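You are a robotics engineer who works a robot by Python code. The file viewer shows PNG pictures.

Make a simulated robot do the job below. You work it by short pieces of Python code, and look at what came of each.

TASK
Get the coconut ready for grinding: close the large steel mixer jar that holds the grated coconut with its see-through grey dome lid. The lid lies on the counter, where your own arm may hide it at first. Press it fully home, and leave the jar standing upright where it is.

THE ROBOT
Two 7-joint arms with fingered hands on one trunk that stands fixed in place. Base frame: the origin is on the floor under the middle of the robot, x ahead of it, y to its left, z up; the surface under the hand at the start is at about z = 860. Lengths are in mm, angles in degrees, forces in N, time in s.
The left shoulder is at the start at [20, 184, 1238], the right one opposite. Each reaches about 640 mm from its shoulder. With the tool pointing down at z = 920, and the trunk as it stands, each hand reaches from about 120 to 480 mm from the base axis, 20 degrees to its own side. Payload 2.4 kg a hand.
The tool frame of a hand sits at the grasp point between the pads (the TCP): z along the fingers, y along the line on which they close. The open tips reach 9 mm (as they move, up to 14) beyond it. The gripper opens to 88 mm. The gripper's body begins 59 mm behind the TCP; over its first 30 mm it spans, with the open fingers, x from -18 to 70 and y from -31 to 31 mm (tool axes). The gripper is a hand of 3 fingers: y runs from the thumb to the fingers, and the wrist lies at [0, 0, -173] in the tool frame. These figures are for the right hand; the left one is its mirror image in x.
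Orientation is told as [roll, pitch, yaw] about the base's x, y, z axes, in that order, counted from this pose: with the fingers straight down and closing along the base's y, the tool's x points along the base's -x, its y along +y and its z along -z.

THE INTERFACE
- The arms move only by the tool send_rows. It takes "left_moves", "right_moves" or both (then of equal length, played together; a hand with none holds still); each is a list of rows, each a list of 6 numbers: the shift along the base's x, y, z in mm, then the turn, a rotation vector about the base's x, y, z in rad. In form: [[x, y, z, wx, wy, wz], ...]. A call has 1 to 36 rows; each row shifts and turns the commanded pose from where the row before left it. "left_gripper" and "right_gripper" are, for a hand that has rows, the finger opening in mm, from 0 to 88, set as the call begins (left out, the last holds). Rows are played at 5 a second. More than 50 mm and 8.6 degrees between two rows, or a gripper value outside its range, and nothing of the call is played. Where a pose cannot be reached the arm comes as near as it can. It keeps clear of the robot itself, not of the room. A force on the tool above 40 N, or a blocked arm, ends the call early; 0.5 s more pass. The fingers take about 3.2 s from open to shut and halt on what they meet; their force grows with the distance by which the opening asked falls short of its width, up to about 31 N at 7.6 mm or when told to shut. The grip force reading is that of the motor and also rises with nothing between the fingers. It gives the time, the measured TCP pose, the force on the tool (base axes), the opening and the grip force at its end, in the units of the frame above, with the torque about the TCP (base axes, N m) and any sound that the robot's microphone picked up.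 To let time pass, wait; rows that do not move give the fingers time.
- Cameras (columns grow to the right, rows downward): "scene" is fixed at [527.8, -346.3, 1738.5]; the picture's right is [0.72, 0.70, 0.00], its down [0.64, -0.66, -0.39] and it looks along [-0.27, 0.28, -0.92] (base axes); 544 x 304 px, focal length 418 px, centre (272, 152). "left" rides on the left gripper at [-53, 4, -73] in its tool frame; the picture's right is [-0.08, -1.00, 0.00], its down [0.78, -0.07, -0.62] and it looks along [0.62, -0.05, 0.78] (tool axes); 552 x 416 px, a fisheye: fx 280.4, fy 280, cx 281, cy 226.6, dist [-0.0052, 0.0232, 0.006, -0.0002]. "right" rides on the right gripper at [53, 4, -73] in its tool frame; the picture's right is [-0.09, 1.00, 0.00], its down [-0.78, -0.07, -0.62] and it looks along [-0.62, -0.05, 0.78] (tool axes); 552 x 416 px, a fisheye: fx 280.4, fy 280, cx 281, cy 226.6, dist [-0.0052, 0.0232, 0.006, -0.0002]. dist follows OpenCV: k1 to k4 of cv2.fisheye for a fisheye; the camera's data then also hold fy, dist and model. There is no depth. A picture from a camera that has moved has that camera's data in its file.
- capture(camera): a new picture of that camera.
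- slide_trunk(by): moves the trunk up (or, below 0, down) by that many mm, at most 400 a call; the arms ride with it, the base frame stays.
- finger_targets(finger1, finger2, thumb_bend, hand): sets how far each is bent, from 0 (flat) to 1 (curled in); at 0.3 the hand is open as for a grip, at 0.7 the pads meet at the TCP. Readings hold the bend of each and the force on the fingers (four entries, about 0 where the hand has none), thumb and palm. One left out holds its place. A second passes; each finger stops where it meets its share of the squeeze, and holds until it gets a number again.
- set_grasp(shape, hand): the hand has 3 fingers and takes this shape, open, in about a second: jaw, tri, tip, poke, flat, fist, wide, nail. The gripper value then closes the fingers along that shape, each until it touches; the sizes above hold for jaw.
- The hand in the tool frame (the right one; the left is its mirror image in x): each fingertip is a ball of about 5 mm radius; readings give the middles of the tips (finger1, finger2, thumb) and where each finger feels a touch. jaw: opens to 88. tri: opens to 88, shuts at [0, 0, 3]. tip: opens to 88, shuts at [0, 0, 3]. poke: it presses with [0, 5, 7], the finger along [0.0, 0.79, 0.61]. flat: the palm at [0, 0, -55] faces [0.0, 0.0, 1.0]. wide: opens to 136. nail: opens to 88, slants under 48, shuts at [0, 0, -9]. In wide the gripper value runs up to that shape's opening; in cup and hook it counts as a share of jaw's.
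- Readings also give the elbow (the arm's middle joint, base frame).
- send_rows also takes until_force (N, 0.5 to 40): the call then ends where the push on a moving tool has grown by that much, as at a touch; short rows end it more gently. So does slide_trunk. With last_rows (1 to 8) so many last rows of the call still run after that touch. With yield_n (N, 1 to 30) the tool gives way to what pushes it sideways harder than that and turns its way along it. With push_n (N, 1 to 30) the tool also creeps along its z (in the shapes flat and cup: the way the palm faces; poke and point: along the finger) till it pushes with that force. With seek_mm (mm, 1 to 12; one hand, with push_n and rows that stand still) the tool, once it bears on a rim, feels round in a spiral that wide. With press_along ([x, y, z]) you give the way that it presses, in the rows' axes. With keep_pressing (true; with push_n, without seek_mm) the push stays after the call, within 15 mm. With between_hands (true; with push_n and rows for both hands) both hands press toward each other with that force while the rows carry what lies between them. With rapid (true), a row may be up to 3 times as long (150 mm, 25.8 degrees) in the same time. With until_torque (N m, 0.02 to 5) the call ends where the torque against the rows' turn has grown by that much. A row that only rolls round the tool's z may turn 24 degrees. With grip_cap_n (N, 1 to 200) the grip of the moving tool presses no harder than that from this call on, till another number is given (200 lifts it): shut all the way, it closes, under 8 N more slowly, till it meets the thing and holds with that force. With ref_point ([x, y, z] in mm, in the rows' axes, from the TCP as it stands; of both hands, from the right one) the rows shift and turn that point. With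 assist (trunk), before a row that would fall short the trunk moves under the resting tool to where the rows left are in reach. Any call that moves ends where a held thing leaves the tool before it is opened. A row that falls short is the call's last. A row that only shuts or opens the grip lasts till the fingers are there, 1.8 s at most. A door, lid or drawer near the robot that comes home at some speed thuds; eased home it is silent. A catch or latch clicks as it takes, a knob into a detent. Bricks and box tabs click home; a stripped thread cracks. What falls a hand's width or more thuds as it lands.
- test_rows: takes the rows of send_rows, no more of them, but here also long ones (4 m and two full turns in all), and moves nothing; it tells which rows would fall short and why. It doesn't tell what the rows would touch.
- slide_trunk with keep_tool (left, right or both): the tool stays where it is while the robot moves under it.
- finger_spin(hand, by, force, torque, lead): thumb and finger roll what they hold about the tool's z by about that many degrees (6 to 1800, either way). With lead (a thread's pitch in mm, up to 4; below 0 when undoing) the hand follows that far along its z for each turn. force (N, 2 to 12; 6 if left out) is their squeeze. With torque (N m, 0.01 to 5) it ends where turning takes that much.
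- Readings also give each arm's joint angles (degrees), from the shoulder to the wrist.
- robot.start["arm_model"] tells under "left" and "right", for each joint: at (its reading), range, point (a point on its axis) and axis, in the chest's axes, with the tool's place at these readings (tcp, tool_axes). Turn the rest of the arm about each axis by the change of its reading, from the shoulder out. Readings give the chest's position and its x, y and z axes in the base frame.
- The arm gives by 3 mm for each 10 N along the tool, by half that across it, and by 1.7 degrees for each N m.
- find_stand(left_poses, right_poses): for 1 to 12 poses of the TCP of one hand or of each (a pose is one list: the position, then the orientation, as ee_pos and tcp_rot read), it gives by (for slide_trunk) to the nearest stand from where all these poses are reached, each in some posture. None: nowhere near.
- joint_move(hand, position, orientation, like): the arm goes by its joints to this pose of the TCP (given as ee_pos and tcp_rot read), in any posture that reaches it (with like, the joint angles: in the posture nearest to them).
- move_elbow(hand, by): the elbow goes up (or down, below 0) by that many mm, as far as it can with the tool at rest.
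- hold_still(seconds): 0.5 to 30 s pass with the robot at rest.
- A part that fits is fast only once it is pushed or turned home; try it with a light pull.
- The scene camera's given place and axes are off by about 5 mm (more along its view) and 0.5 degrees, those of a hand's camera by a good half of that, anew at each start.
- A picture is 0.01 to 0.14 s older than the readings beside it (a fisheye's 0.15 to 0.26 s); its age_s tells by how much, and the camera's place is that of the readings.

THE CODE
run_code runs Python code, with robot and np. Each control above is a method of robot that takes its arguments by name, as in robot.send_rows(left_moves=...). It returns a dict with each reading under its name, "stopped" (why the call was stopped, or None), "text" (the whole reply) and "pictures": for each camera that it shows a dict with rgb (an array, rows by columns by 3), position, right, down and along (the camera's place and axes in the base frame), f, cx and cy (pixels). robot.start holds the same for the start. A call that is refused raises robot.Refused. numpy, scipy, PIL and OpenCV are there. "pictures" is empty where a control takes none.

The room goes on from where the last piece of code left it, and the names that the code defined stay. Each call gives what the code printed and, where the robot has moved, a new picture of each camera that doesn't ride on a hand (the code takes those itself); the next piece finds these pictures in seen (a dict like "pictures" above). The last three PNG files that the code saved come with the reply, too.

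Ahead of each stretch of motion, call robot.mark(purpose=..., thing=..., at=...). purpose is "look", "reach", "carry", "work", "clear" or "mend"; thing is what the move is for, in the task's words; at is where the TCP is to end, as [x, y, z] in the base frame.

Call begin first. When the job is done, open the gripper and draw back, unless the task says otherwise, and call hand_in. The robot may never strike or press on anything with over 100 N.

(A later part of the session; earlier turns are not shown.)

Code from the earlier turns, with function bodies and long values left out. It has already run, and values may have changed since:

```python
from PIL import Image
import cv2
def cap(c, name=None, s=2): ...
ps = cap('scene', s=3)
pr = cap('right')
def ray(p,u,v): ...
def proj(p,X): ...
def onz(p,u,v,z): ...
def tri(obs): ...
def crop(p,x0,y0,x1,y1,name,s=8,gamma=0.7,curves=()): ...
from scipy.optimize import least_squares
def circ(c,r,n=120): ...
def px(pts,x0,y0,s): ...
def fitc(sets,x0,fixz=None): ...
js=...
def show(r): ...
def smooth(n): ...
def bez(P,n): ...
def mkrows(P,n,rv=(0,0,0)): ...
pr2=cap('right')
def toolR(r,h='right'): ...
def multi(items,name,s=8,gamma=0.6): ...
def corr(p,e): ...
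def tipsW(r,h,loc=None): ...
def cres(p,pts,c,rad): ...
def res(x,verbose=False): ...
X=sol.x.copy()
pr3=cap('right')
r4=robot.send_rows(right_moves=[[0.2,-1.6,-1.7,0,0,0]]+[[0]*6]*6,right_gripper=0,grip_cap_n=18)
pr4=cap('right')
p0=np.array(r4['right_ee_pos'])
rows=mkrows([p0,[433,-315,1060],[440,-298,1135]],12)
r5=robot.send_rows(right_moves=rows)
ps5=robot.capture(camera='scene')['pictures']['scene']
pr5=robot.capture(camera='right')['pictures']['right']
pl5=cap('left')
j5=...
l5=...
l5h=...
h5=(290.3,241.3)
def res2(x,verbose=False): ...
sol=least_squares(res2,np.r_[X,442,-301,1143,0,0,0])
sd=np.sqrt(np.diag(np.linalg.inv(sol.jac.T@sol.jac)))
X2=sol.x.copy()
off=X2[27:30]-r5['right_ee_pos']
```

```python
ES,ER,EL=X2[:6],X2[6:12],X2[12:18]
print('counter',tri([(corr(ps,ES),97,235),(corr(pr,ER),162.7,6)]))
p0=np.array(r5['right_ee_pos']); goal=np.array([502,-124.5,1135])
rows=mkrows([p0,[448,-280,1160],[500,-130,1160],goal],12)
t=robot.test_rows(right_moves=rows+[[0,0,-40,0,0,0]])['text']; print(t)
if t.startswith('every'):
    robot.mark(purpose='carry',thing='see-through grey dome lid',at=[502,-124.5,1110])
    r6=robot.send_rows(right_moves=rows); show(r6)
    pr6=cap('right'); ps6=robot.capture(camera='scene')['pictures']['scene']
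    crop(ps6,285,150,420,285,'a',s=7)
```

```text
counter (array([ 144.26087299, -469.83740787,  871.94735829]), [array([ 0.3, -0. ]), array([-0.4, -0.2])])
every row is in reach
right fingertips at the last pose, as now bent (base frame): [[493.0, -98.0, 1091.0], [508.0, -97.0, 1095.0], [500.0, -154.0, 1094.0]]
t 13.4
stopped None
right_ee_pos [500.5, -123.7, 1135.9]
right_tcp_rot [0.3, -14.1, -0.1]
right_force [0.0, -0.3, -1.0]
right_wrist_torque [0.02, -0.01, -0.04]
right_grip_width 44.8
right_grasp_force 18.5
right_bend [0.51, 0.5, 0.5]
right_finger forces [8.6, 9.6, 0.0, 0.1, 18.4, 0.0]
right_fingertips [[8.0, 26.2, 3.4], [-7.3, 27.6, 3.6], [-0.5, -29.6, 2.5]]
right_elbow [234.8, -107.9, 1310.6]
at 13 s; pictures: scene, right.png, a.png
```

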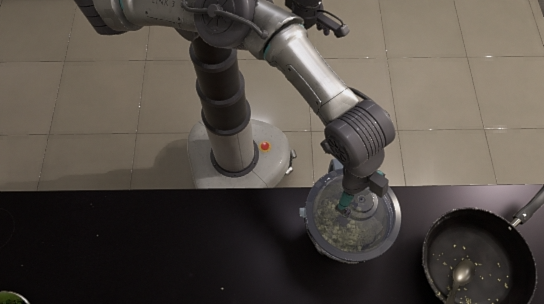

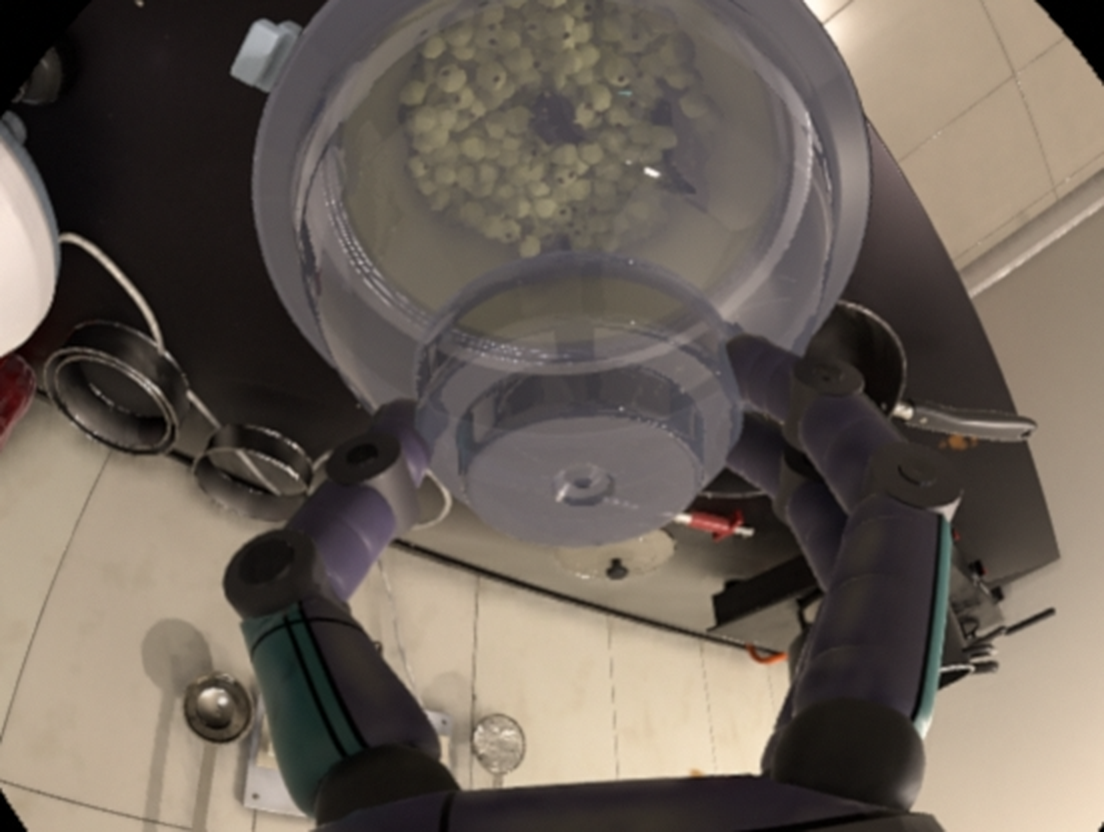

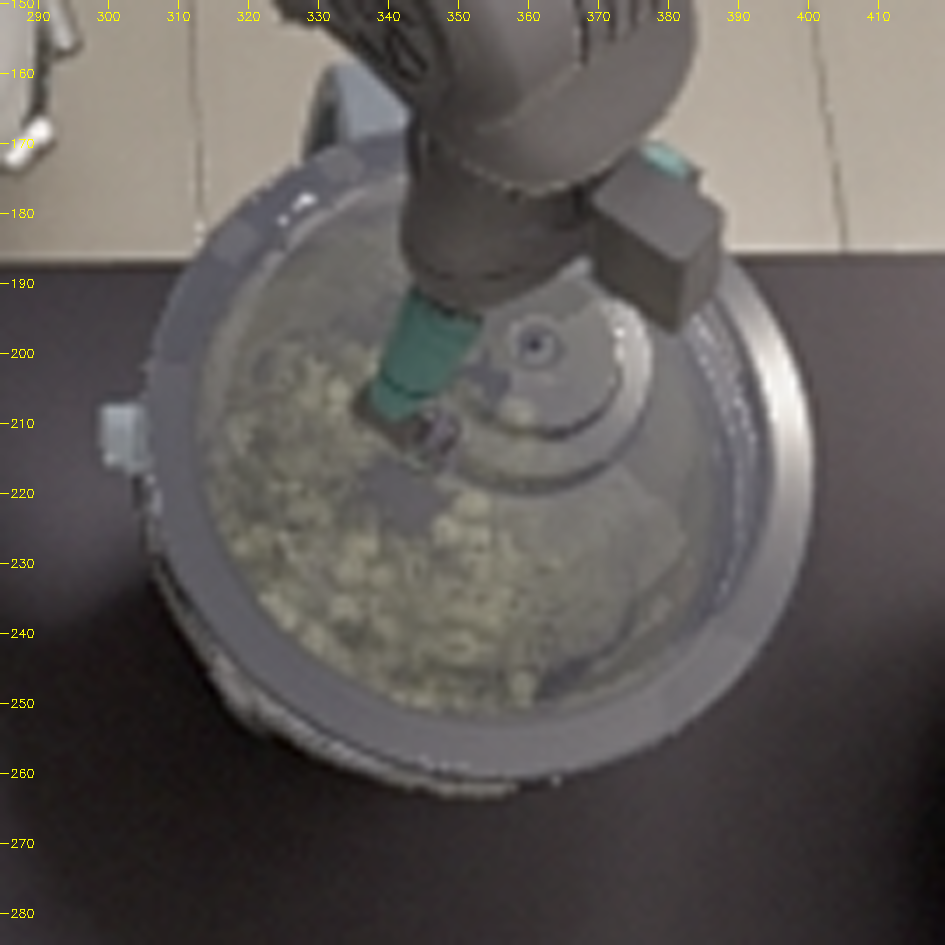

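```python
s=corr(ps6,ES); c6=corr(pr6,ER); J=X2[23:26]
l6=px([(400,130),(305,165),(215,240),(160,340),(145,440),(180,585),(600,762),(720,690),(790,580),(814,460),(795,355),(745,265)],285,150,7)
zl=r6['right_ee_pos'][2]-62.5
print('lid scene',fitc([(s,l6)],[500,-127,zl,79],zl))
print('hole scene',onz(s,*px([(535,343)],285,150,7)[0],r6['right_ee_pos'][2]+9.5))
print('jar scene',fitc([(s,js)],[500,-127,zl,79],1043.4)[0])
print('lid hand',fitc([(c6,l5h)],[500,-127,zl,79],zl)[0], onz(c6,*h5,r6['right_ee_pos'][2]+9.5))
crop(c6,120,0,445,230,'a',s=4,gamma=0.8,curves=[circ(J,77.3),circ(J+[0,0,2],68)])
crop(c6,120,0,445,230,'b',s=4,gamma=0.8)
```

```text
lid scene (array([ 505.2, -125.1, 1073.4,   78.7]), array([-0.1, -0.8, -0.9, -0.3,  0.5,  1.6, -0.2, -0.8, -1.2,  0.1,  1. ,  1.2]))
hole scene [ 503.20718873 -124.83970945 1145.4       ]
jar scene [ 505.  -127.2 1072.3   76.6]
lid hand [ 504.5 -127.2 1073.4   79.7] [ 503.01472353 -126.93962264 1145.4       ]
at 13 s; pictures: a.png, b.png
```

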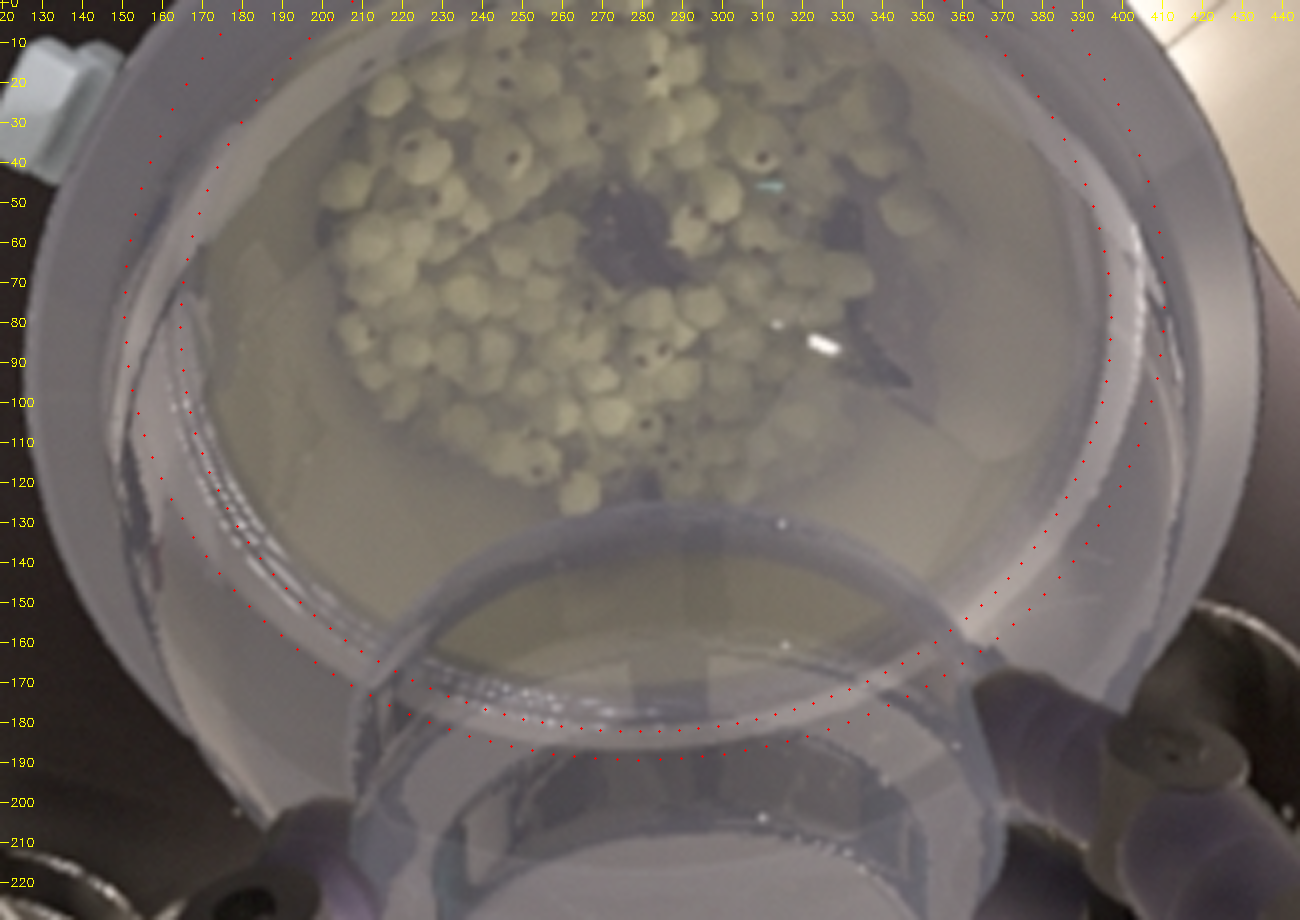

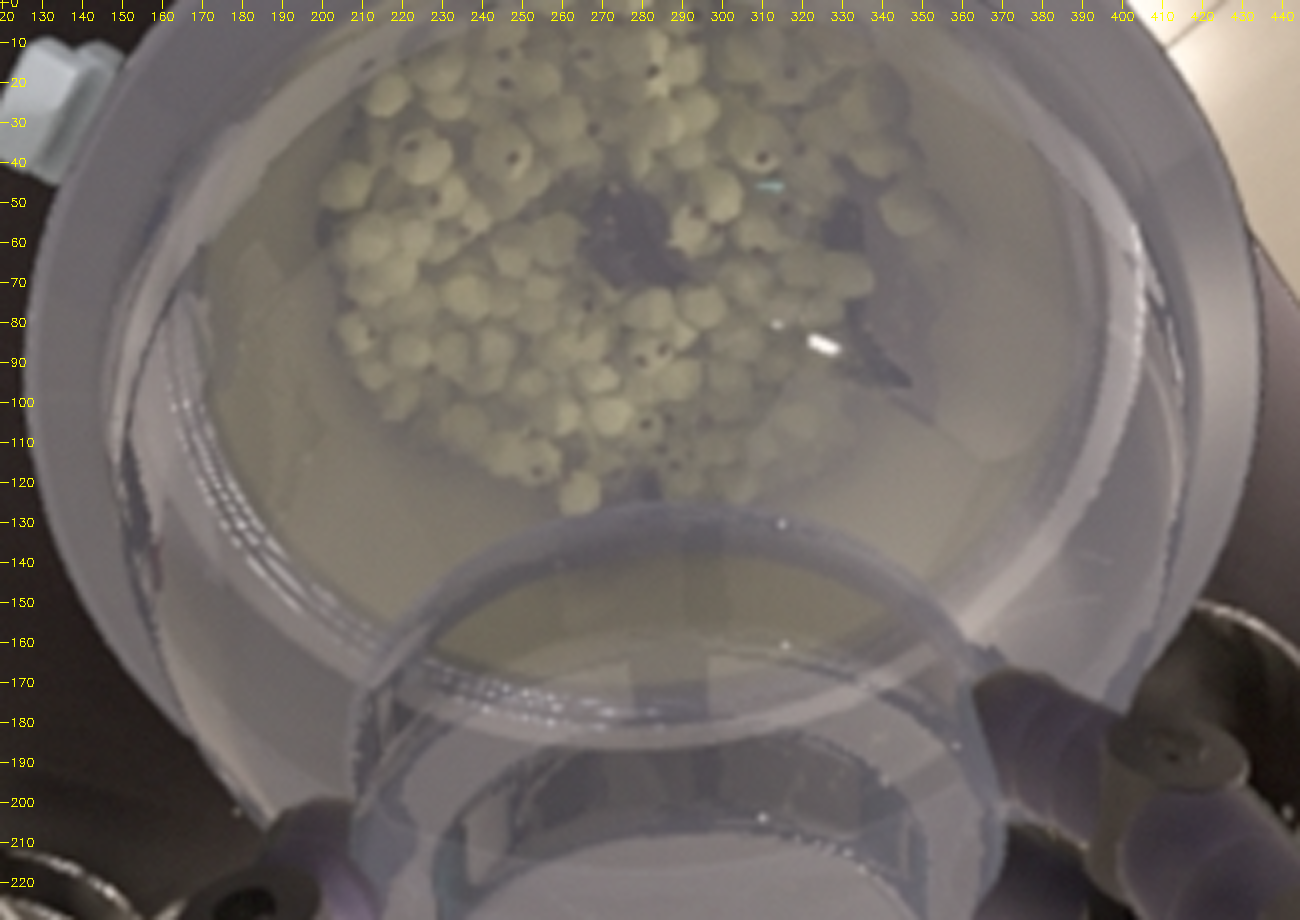

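```python
rows=[[0.1,-0.55,-5,np.radians(-.15),np.radians(.2),0]]*2+[[0,0,-3,0,0,0]]*2+[[0,0,-2,0,0,0]]*12
robot.mark(purpose='carry',thing='see-through grey dome lid',at=[500.7,-124.8,1108])
r7=robot.send_rows(right_moves=[[float(v) for v in q] for q in rows],until_force=5); print(r7['text'])
pr7=cap('right'); ps7=robot.capture(camera='scene')['pictures']['scene']
crop(ps7,285,150,420,285,'a',s=7)
```

```text
t: 16.0
left_ee_pos: [275.2, -10.8, 1192.5]
left_tcp_rot: [0.1, 0.0, 0.0]
left_force: [0.0, 0.0, -0.2]
left_wrist_torque: [0.02, 0.0, 0.01]
left_grip_width: 87.8
left_grasp_force: 0.1
left_shape: jaw
left_bend: [0.3, 0.3, 0.3]
left_finger forces: [0.1, 0.1, 0.0, 0.1, 0.0, 0.1]
left_fingertips: [[-7.9, 48.5, 2.6], [8.3, 49.2, 2.5], [0.8, -51.0, 2.2]]
left_joint angles: [126.0, 10.6, 79.1, 96.3, 125.0, 83.8, -9.8]
left_elbow: [218.5, 204.4, 1371.8]
right_ee_pos: [500.9, -124.7, 1111.6]
right_tcp_rot: [0.0, -13.7, 0.1]
right_force: [-0.3, -0.9, 0.2]
right_wrist_torque: [0.03, 0.02, 0.03]
right_grip_width: 44.7
right_grasp_force: 18.3
right_shape: jaw
right_bend: [0.51, 0.5, 0.5]
right_finger forces: [8.4, 9.8, 0.1, 0.0, 18.8, 0.1]
right_fingertips: [[8.0, 26.2, 3.4], [-7.3, 27.6, 3.6], [-0.5, -29.6, 2.5]]
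right_touch: [[5.7, 24.2, 4.3], [-7.9, 24.2, 2.4], [0.5, -28.1, 1.9]]
right_joint angles: [111.1, -22.8, -42.9, 44.5, -129.0, 66.4, 79.7]
right_elbow: [237.0, -107.7, 1302.6]
right joints allow a turn about the tool's z of: [90.0, -260.0]
trunk travel left (down, up): [-451.0, 379.0]
chest position: [0.6, 0.3, 1238.0]
chest axes: [[1.0, 0.0, -0.0002], [0.0, 1.0, 0.0001], [0.0002, -0.0001, 1.0]]
stopped in row 11 (right hand): the force on the tool changed by as much as was asked; the commanded pose now lies on the row's line, as far along as the tool got
at 16 s; pictures: scene, right.png, a.png
```

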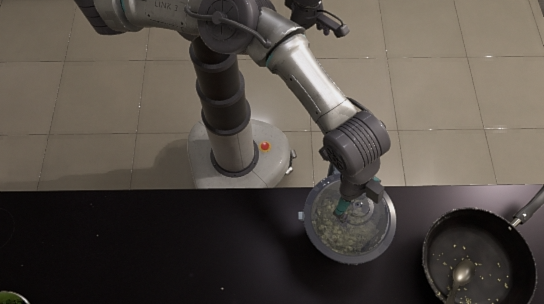

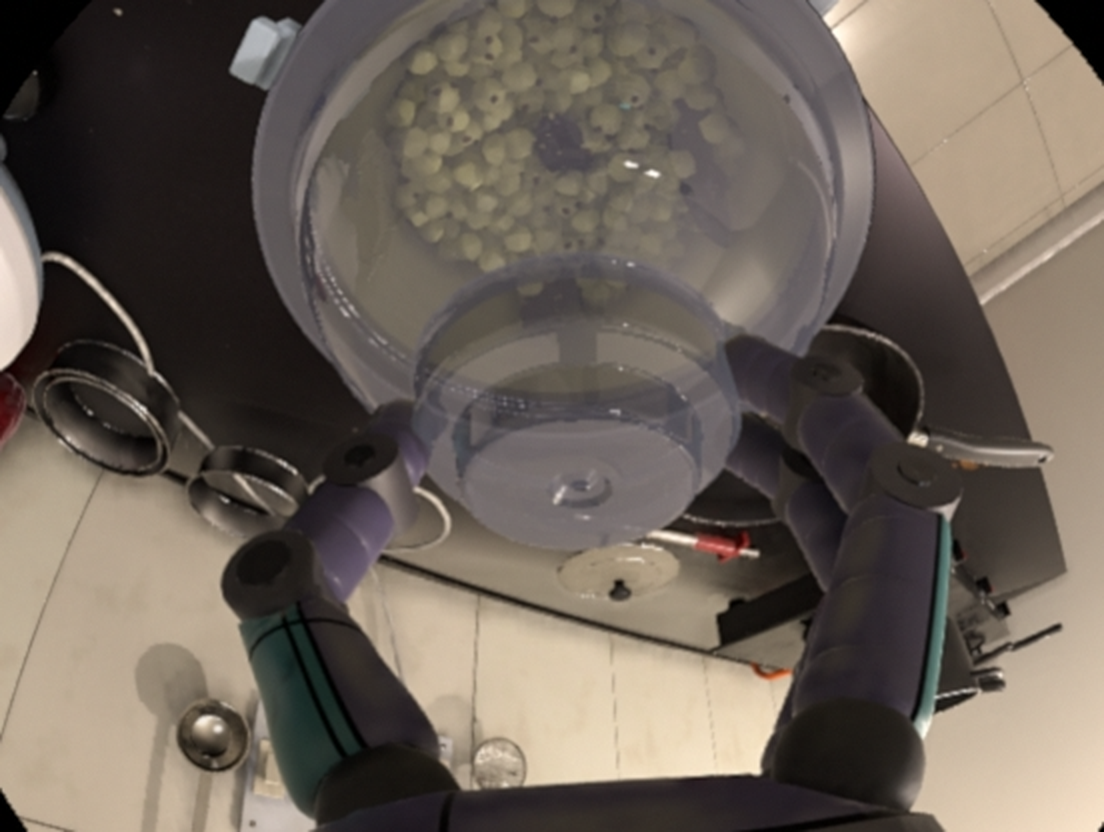

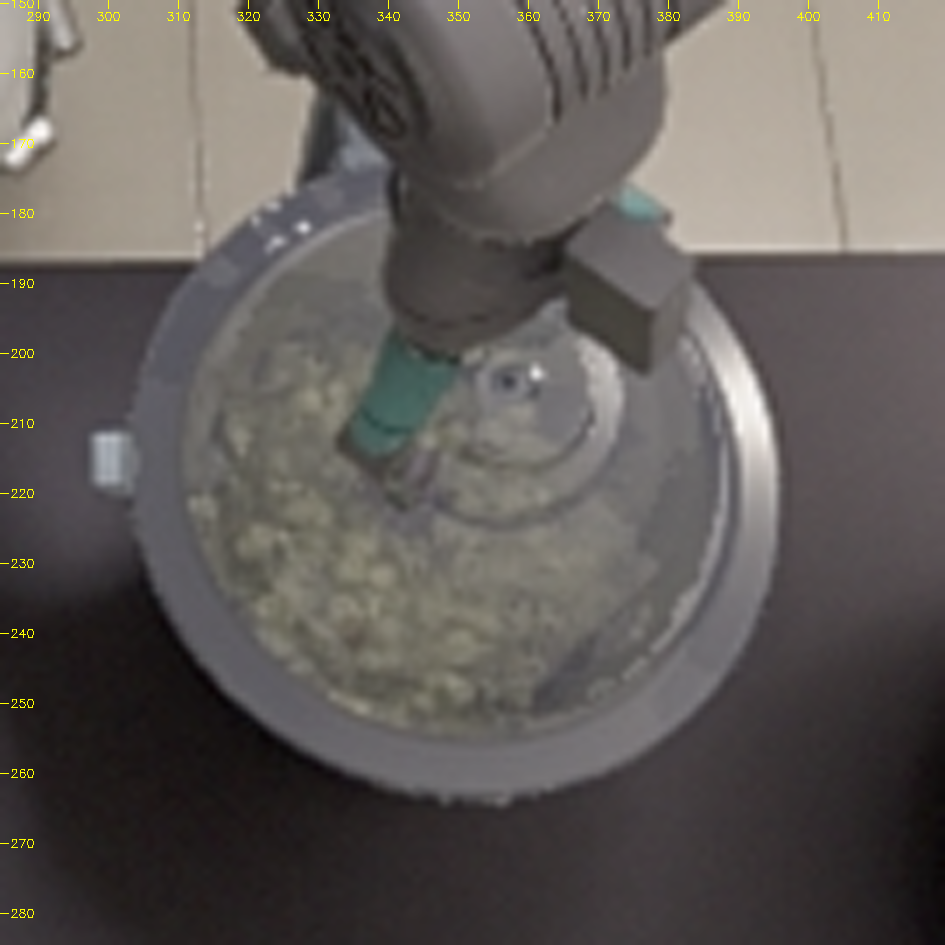

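```python
def rt(r): print('\n'.join(l for l in r['text'].split('\n') if not l.startswith(('left_','chest','trunk'))))
robot.mark(purpose='work',thing='see-through grey dome lid',at=[500.9,-124.7,1102])
r8=robot.send_rows(right_moves=[[0]*6]*10,push_n=28,press_along=[0,0,-1],keep_pressing=True); rt(r8)
pr8=cap('right'); ps8=robot.capture(camera='scene')['pictures']['scene']
crop(ps8,285,150,420,285,'a',s=7)
```

```text
t: 18.2
right_ee_pos: [500.9, -124.7, 1108.2]
right_tcp_rot: [0.0, -14.4, -0.1]
right_force: [1.7, -0.3, 26.8]
right_mean force: [2.0, -0.38, 22.19]
right_still pressing with: 28
right_wrist_torque: [0.23, 0.02, -0.04]
right_grip_width: 44.3
right_grasp_force: 17.8
right_shape: jaw
right_bend: [0.52, 0.51, 0.5]
right_finger forces: [14.9, 9.7, 0.0, 0.0, 19.7, 0.1]
right_fingertips: [[7.6, 27.2, 2.8], [-8.3, 26.9, 3.1], [0.3, -31.4, 2.6]]
right_touch: [[5.8, 25.2, 6.9], [-7.6, 24.8, 3.8], [0.4, -27.8, 2.6]]
right_joint angles: [110.8, -23.1, -42.9, 45.5, -128.4, 64.9, 79.1]
right_elbow: [240.4, -106.7, 1299.7]
right joints allow a turn about the tool's z of: [90.0, -260.0]
heard: snap
at 18 s; pictures: scene, right.png, a.png
```

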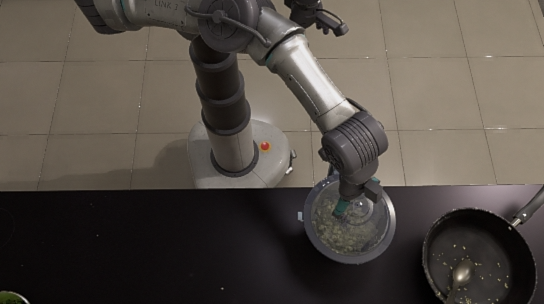

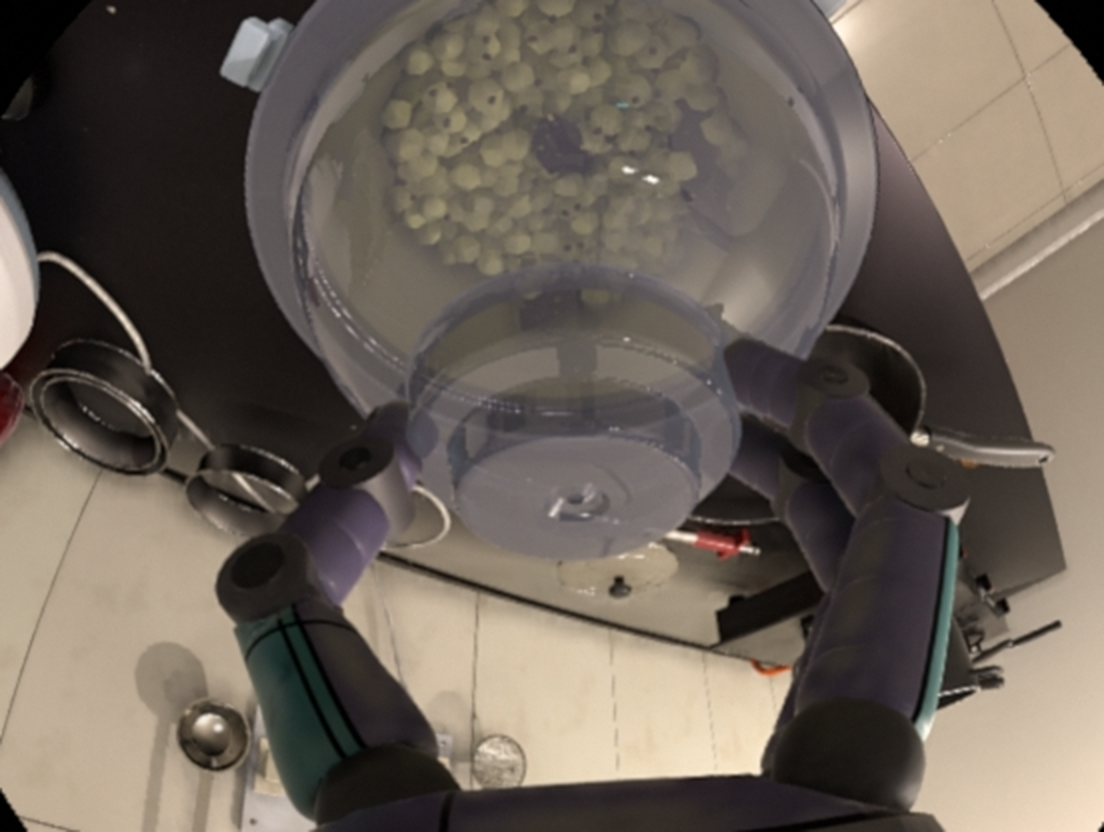

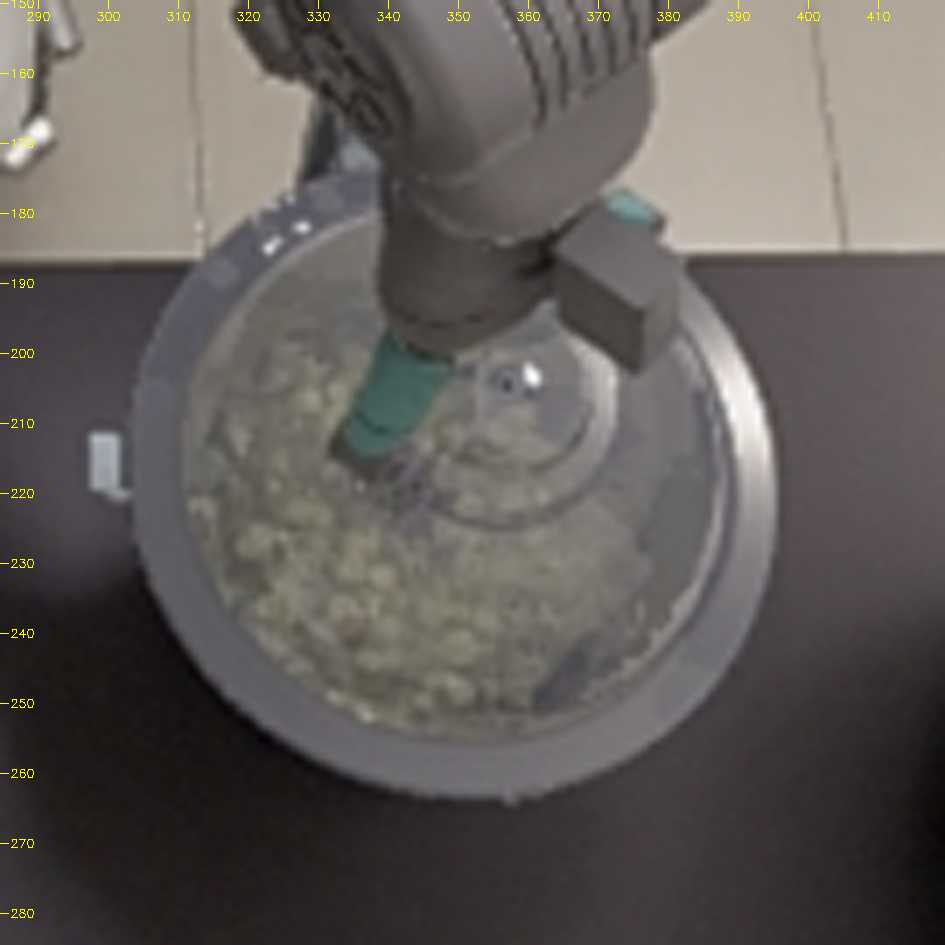

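```python
pr8=robot.capture(camera='right')['pictures']['right']
multi([(pr4,(100,0,165,65)),(pr7,(100,0,165,65)),(pr8,(100,0,165,65))],'a',s=8,gamma=0.7)
crop(pr7,115,0,445,290,'b',s=4,gamma=0.9)
crop(pr8,115,0,445,290,'c',s=4,gamma=0.9)
```

```text
at 18 s; pictures: a.png, b.png, c.png
```

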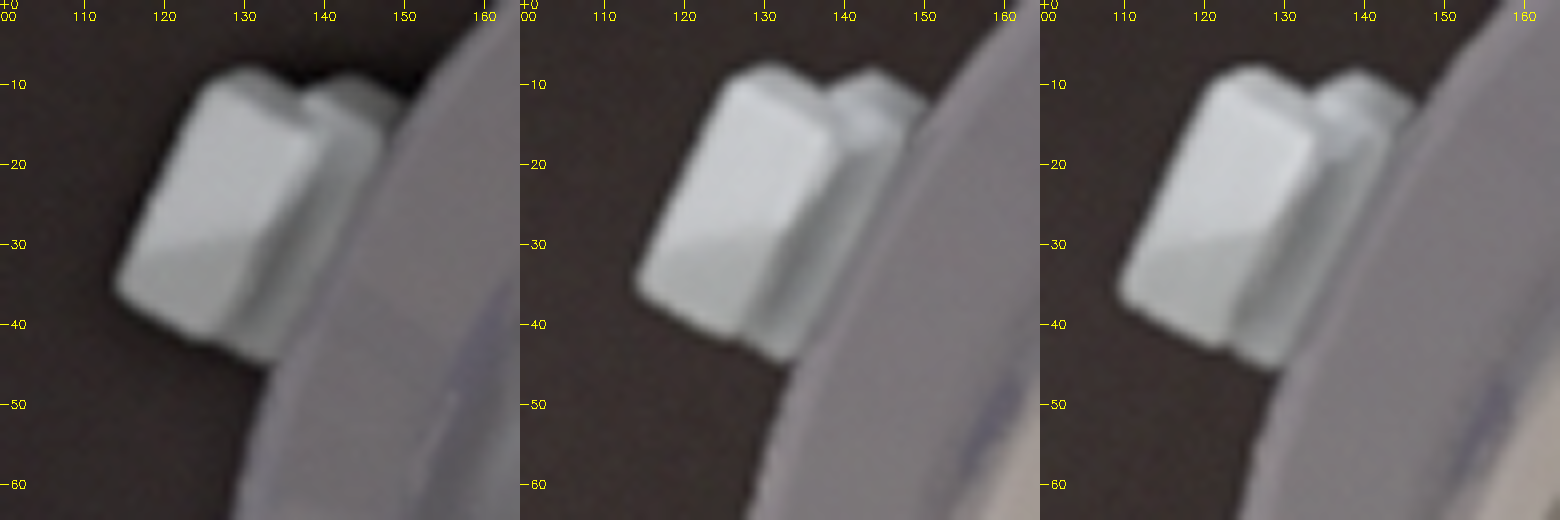

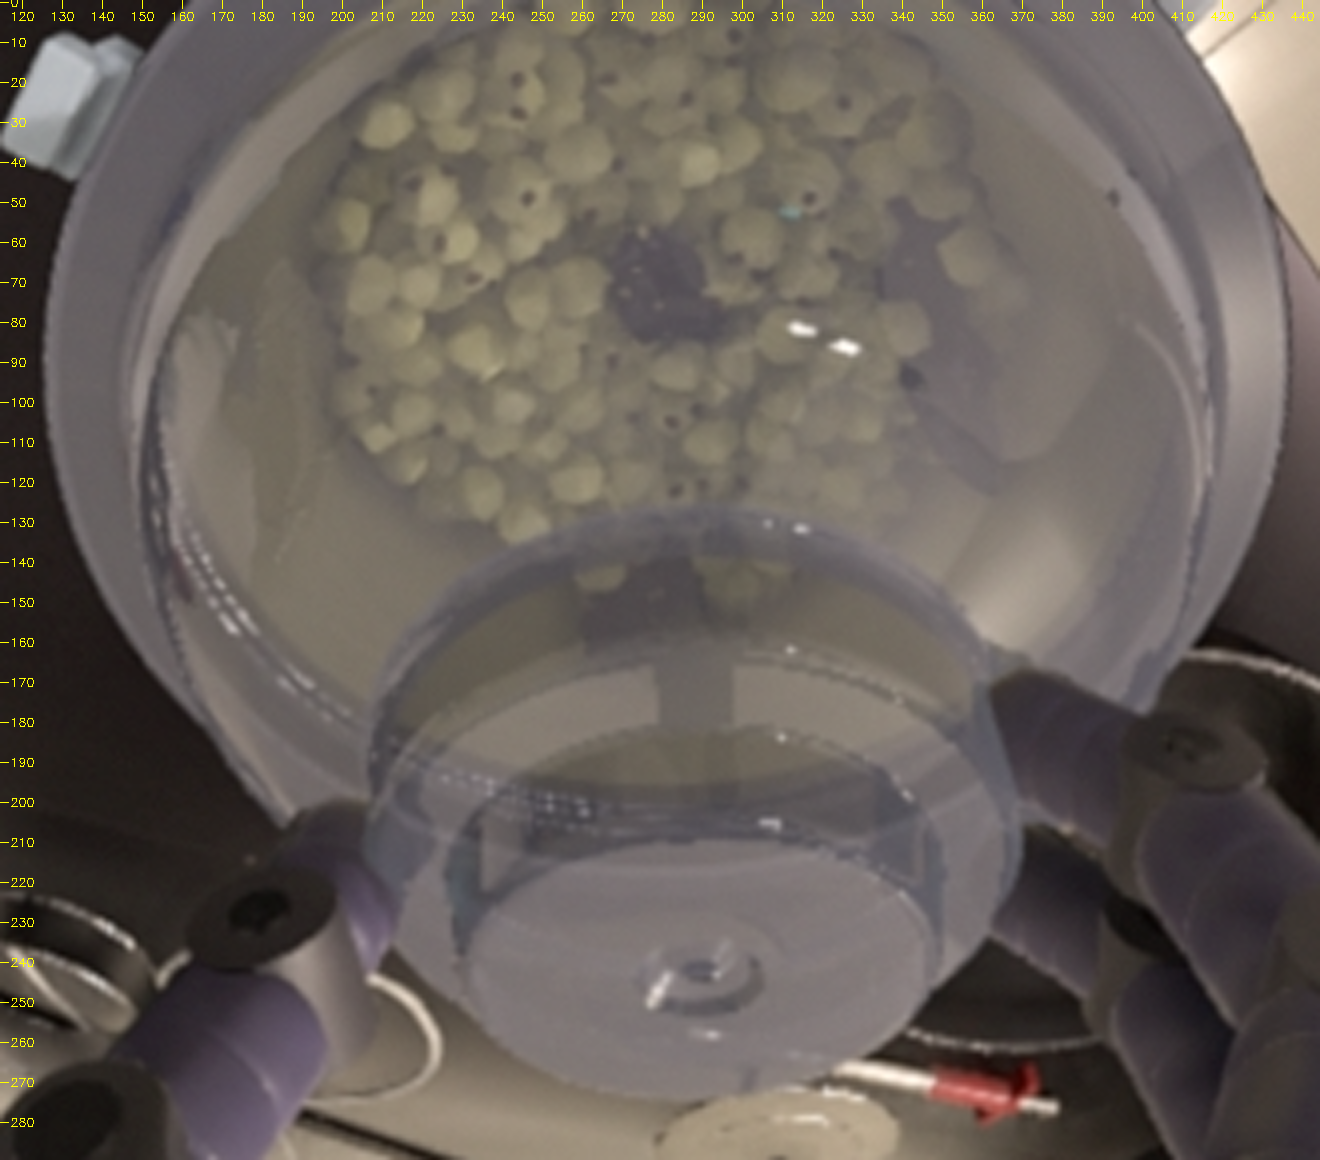

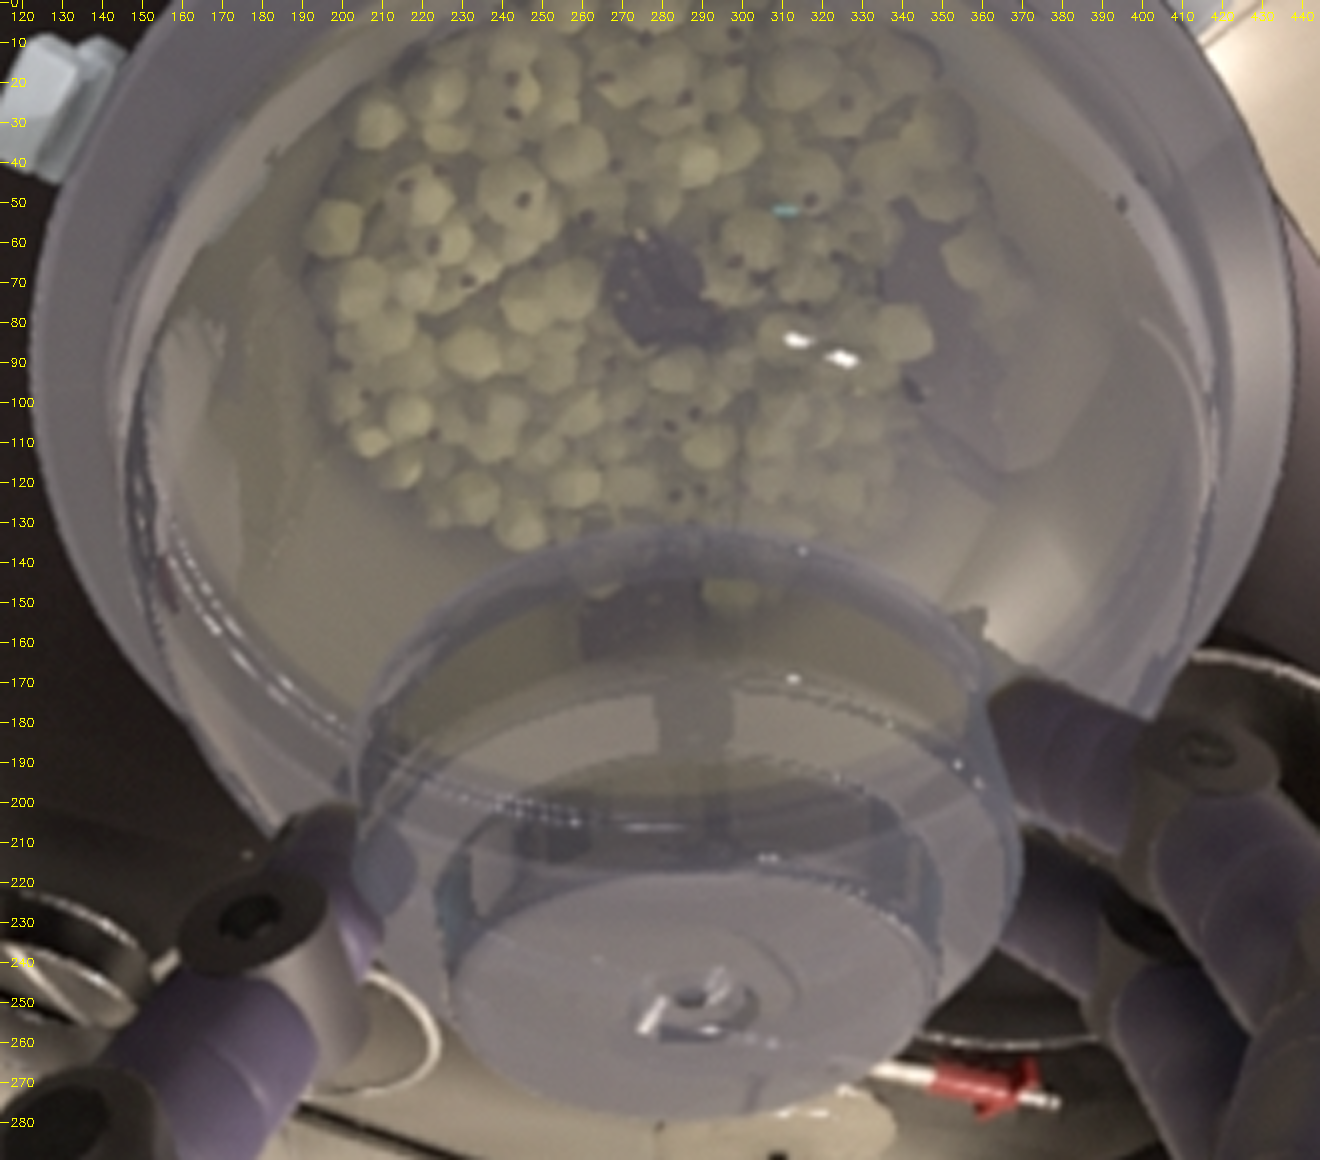

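```python
def blob(p,u,v,w=4):
    g=p['rgb'].astype(float).mean(2); u=int(round(u));v=int(round(v))
    y0=max(v-w,0); a=g[y0:v+w+1,u-w:u+w+1]; a=a-np.median(a); a=np.where(a>a.max()*.4,a,0)
    yy,xx=np.mgrid[:a.shape[0],:a.shape[1]]
    return (xx*a).sum()/a.sum()+u-w,(yy*a).sum()/a.sum()+y0
obs=[(corr(pl5,EL),*blob(pl5,507,44)),(corr(ps7,ES),*blob(ps7,222,301)),(corr(pr7,ER),*blob(pr7,59,6)),(corr(pr6,ER),*blob(pr6,84,15))]
print([o[1:] for o in obs]); print(tri(obs))
# lid pose now
s=corr(ps8,ES); c8=corr(pr8,ER)
l8=px([(330,172),(240,220),(175,300),(138,400),(131,490),(160,610),(230,705),(330,770),(470,799),(600,775),(700,705),(760,600),(778,490),(755,370),(700,280)],285,150,7)
l8h=px([(175,0),(105,90),(45,240),(29,370),(50,500),(110,630),(165,700),(1168,0),(1235,90),(1285,220),(1298,350),(1282,480),(1240,590),(1195,650)],115,0,4)
print(fitc([(s,l8),(c8,l8h)],[504,-127,1047,79]))
print(tri([(s,*px([(507,384)],285,150,7)[0]),(c8,*px([(690,997)],115,0,4)[0])]))
print(tri([(corr(ps7,ES),*px([(509,381)],285,150,7)[0]),(corr(pr7,ER),*px([(700,971)],115,0,4)[0])]))
print(tri([(corr(ps6,ES),*px([(535,343)],285,150,7)[0]),(c6,*h5)]))
```

```text
[(np.float64(506.7662771285476), np.float64(43.99332220367279)), (np.float64(225.0), np.float64(299.1794871794872)), (np.float64(58.701219512195124), np.float64(5.378048780487805)), (np.float64(82.94252873563218), np.float64(17.988505747126435))]
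(array([ 420.40350586, -372.94930535,  842.2626133 ]), [array([-0.5, -5.3]), array([-1.9, -1.7]), array([7. , 7.4]), array([-9.2, -8.4])])
(array([ 504.4, -127.4, 1048.6,   79.6]), array([ 1.1,  0.7, -0.9, -1.5, -0.7,  1. ,  1.2,  0.5, -0.4, -0.3, -0.4, -0.9, -0.3,  1.1,  1.7, -0.4, -0. , -0.1,  0.2,  0.1,  0.2,  0.2, -0.2,
        0.1, -0.2, -0.7, -0.4,  0.1, -0.8]))
(array([ 503.58049131, -127.52107268, 1120.39507404]), [array([-0.2,  0.1]), array([1. , 0.3])])
(array([ 503.55213453, -128.0392857 , 1123.69202423]), [array([-0.3,  0.2]), array([1.5, 0.6])])
(array([ 502.99988088, -126.03915013, 1145.8992815 ]), [array([-0.6,  0.4]), array([3. , 1.1])])
at 18 s; pictures: none, as the robot has not moved
```

```python
multi([(pl5,(495,32,520,57)),(ps7,(210,285,235,304)),(pr7,(47,0,72,25)),(pr6,(72,3,97,28)),(pr8,(43,0,68,25))],'a',s=12,gamma=0.6)
multi([(pr2,(148,125,173,150)),(pr3,(118,168,143,193)),(pr,(225,110,250,135)),(ps,(179,263,204,288))],'b',s=12,gamma=0.6)
```

```text
at 18 s; pictures: a.png, _t.png, b.png
```

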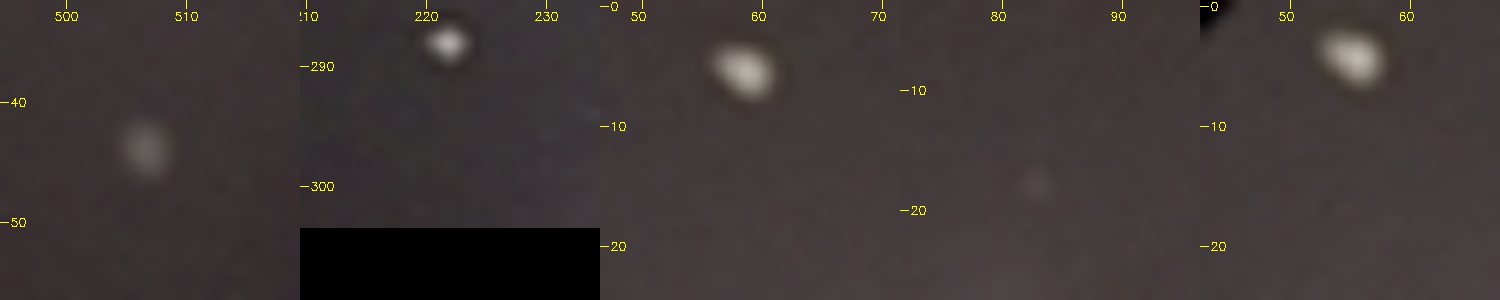

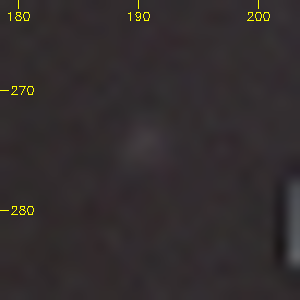

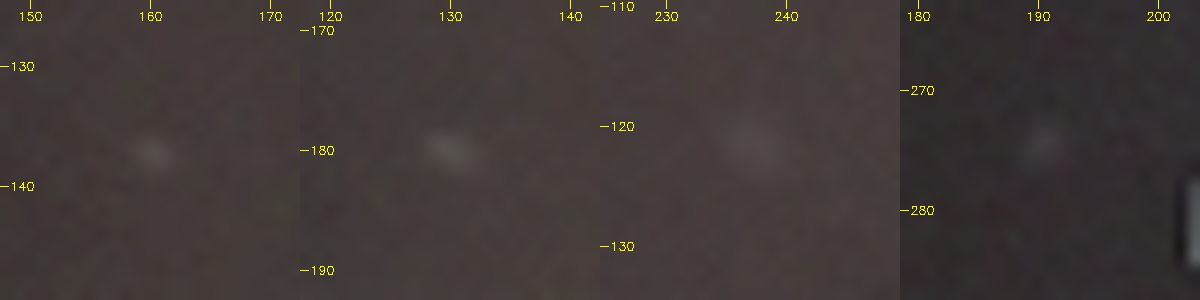

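```python
print(tri([(corr(pl5,EL),506.7,44),(corr(ps7,ES),221.8,288.1),(corr(pr7,ER),58.7,5.4)]))
print(tri([(corr(pr2,ER),160.3,137.2),(corr(pr3,ER),130,180)]))
print(tri([(corr(pr,ER),237.3,121.5),(corr(ps,ES),190.5,274.5)]))
```

```text
(array([ 408.77937019, -361.96882061,  861.72122813]), [array([0.9, 0.1]), array([0.3, 0.4]), array([ 0.8, -1.5])])
(array([ 466.86399246, -418.13975219,  860.76065023]), [array([0.1, 0.1]), array([-0.1, -0.1])])
(array([ 342.54369941, -388.14022026,  862.94280426]), [array([0.1, 0. ]), array([-0.1,  0. ])])
at 18 s; pictures: none, as the robot has not moved
```

```python
robot.mark(purpose='work',thing='see-through grey dome lid',at=[500.9,-124.7,1107.5])
r9=robot.send_rows(right_moves=[[0,0,-0.75,0,0,0]]*3+[[0]*6]*3); rt(r9)
pr9=cap('right'); ps9=robot.capture(camera='scene')['pictures']['scene']
```

```text
t: 19.5
right_ee_pos: [500.8, -124.8, 1107.9]
right_tcp_rot: [0.0, -14.5, -0.1]
right_force: [4.0, 0.3, 31.2]
right_mean force: [4.56, 0.41, 31.35]
right_wrist_torque: [0.31, 0.01, -0.11]
right_grip_width: 44.2
right_grasp_force: 17.8
right_shape: jaw
right_bend: [0.52, 0.51, 0.5]
right_finger forces: [16.5, 10.4, 0.1, 0.0, 19.6, 0.0]
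right_fingertips: [[7.6, 27.2, 2.8], [-7.6, 26.4, 2.8], [0.3, -31.4, 2.6]]
right_touch: [[5.8, 25.7, 5.6], [-7.5, 24.5, 2.3], [-0.8, -27.9, 1.7]]
right_joint angles: [111.0, -23.3, -42.8, 46.0, -128.3, 64.5, 78.8]
right_elbow: [240.7, -107.0, 1302.7]
right joints allow a turn about the tool's z of: [90.0, -260.0]
at 20 s; pictures: scene, right.png
```

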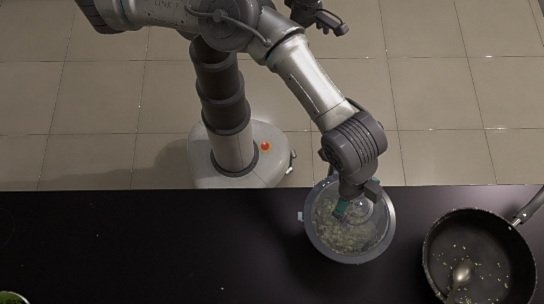

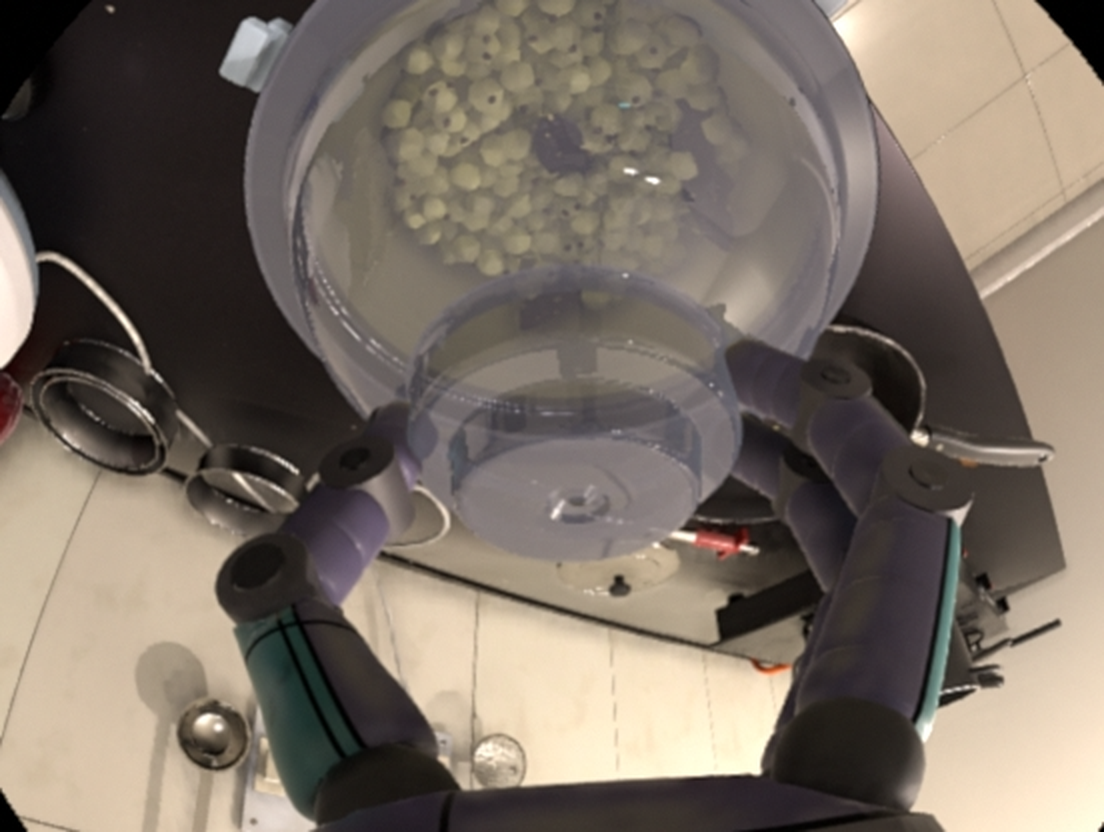

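```python
robot.mark(purpose='work',thing='see-through grey dome lid',at=[500.9,-124.7,1111])
r10=robot.send_rows(right_moves=[[0,0,3.4,0,0,0]]*3+[[0]*6]*3)
print(r10['right_ee_pos'],r10['right_mean force'],r10['stopped'])
for i in range(2):
    fz=r10['right_mean force'][2]
    if fz<-3: break
    dz=float(min((fz+4.2)*0.4,4))
    r10=robot.send_rows(right_moves=[[0,0,dz/2,0,0,0]]*2+[[0]*6]*3)
    print(dz,r10['right_ee_pos'],r10['right_mean force'],r10['stopped'],r10.get('heard'))
rt(r10)
pr10=cap('right'); ps10=robot.capture(camera='scene')['pictures']['scene']
```

```text
[500.4, -125.3, 1108.8] [1.71, 0.27, 12.29] None
4.0 [500.5, -125.4, 1109.3] [-0.54, -0.4, 5.49] None None
3.876000000000001 [501.2, -124.8, 1111.2] [-0.92, -0.29, -2.9] None None
t: 23.0
right_ee_pos: [501.2, -124.8, 1111.2]
right_tcp_rot: [-0.1, -13.6, 0.1]
right_force: [-0.6, 0.0, -3.6]
right_mean force: [-0.92, -0.29, -2.9]
right_wrist_torque: [0.1, -0.04, 0.05]
right_grip_width: 44.1
right_grasp_force: 18.0
right_shape: jaw
right_bend: [0.51, 0.5, 0.5]
right_finger forces: [8.8, 9.2, 0.0, 0.1, 17.6, 0.1]
right_fingertips: [[8.0, 26.4, 3.2], [-7.6, 26.4, 2.8], [-0.5, -29.8, 2.4]]
right_touch: [[4.8, 23.9, 2.7], [-7.9, 24.8, 3.2], [-0.1, -26.8, 2.0]]
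right_joint angles: [110.8, -22.9, -43.4, 44.4, -128.7, 66.6, 79.6]
right_elbow: [239.7, -105.7, 1300.3]
right joints allow a turn about the tool's z of: [90.0, -260.0]
at 23 s; pictures: scene, right.png
```

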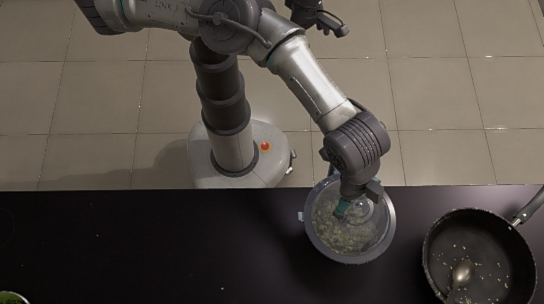

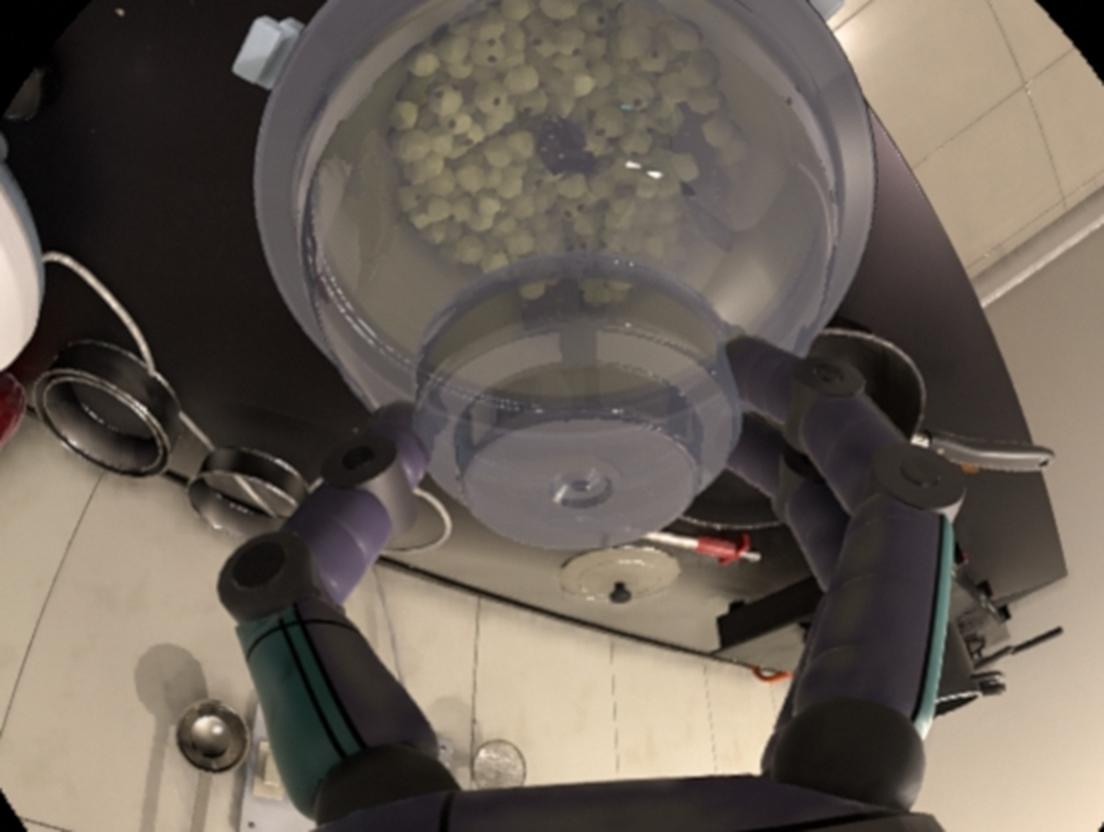

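```python
def avgcap(c,n=6):
    P=[robot.capture(camera=c)['pictures'][c] for i in range(n)]
    q=dict(P[0]); q['rgb']=np.mean([p['rgb'] for p in P],0); return q
pr10=avgcap('right')
def enh(p,b,s,lo=30,hi=170):
    x0,y0,x1,y1=b
    a=np.clip((p['rgb'][y0:y1,x0:x1].astype(float)-lo)/(hi-lo),0,1)
    return cv2.resize((a*255).astype(np.uint8),None,fx=s,fy=s,interpolation=cv2.INTER_CUBIC)
bx=(118,70,218,205)
Image.fromarray(np.hstack([enh(p,bx,5) for p in (pr4,pr5,pr6)])).save('a.png')
Image.fromarray(np.hstack([enh(p,bx,5) for p in (pr7,pr9,pr10)])).save('b.png')
```

```text
at 23 s; pictures: a.png, b.png
```

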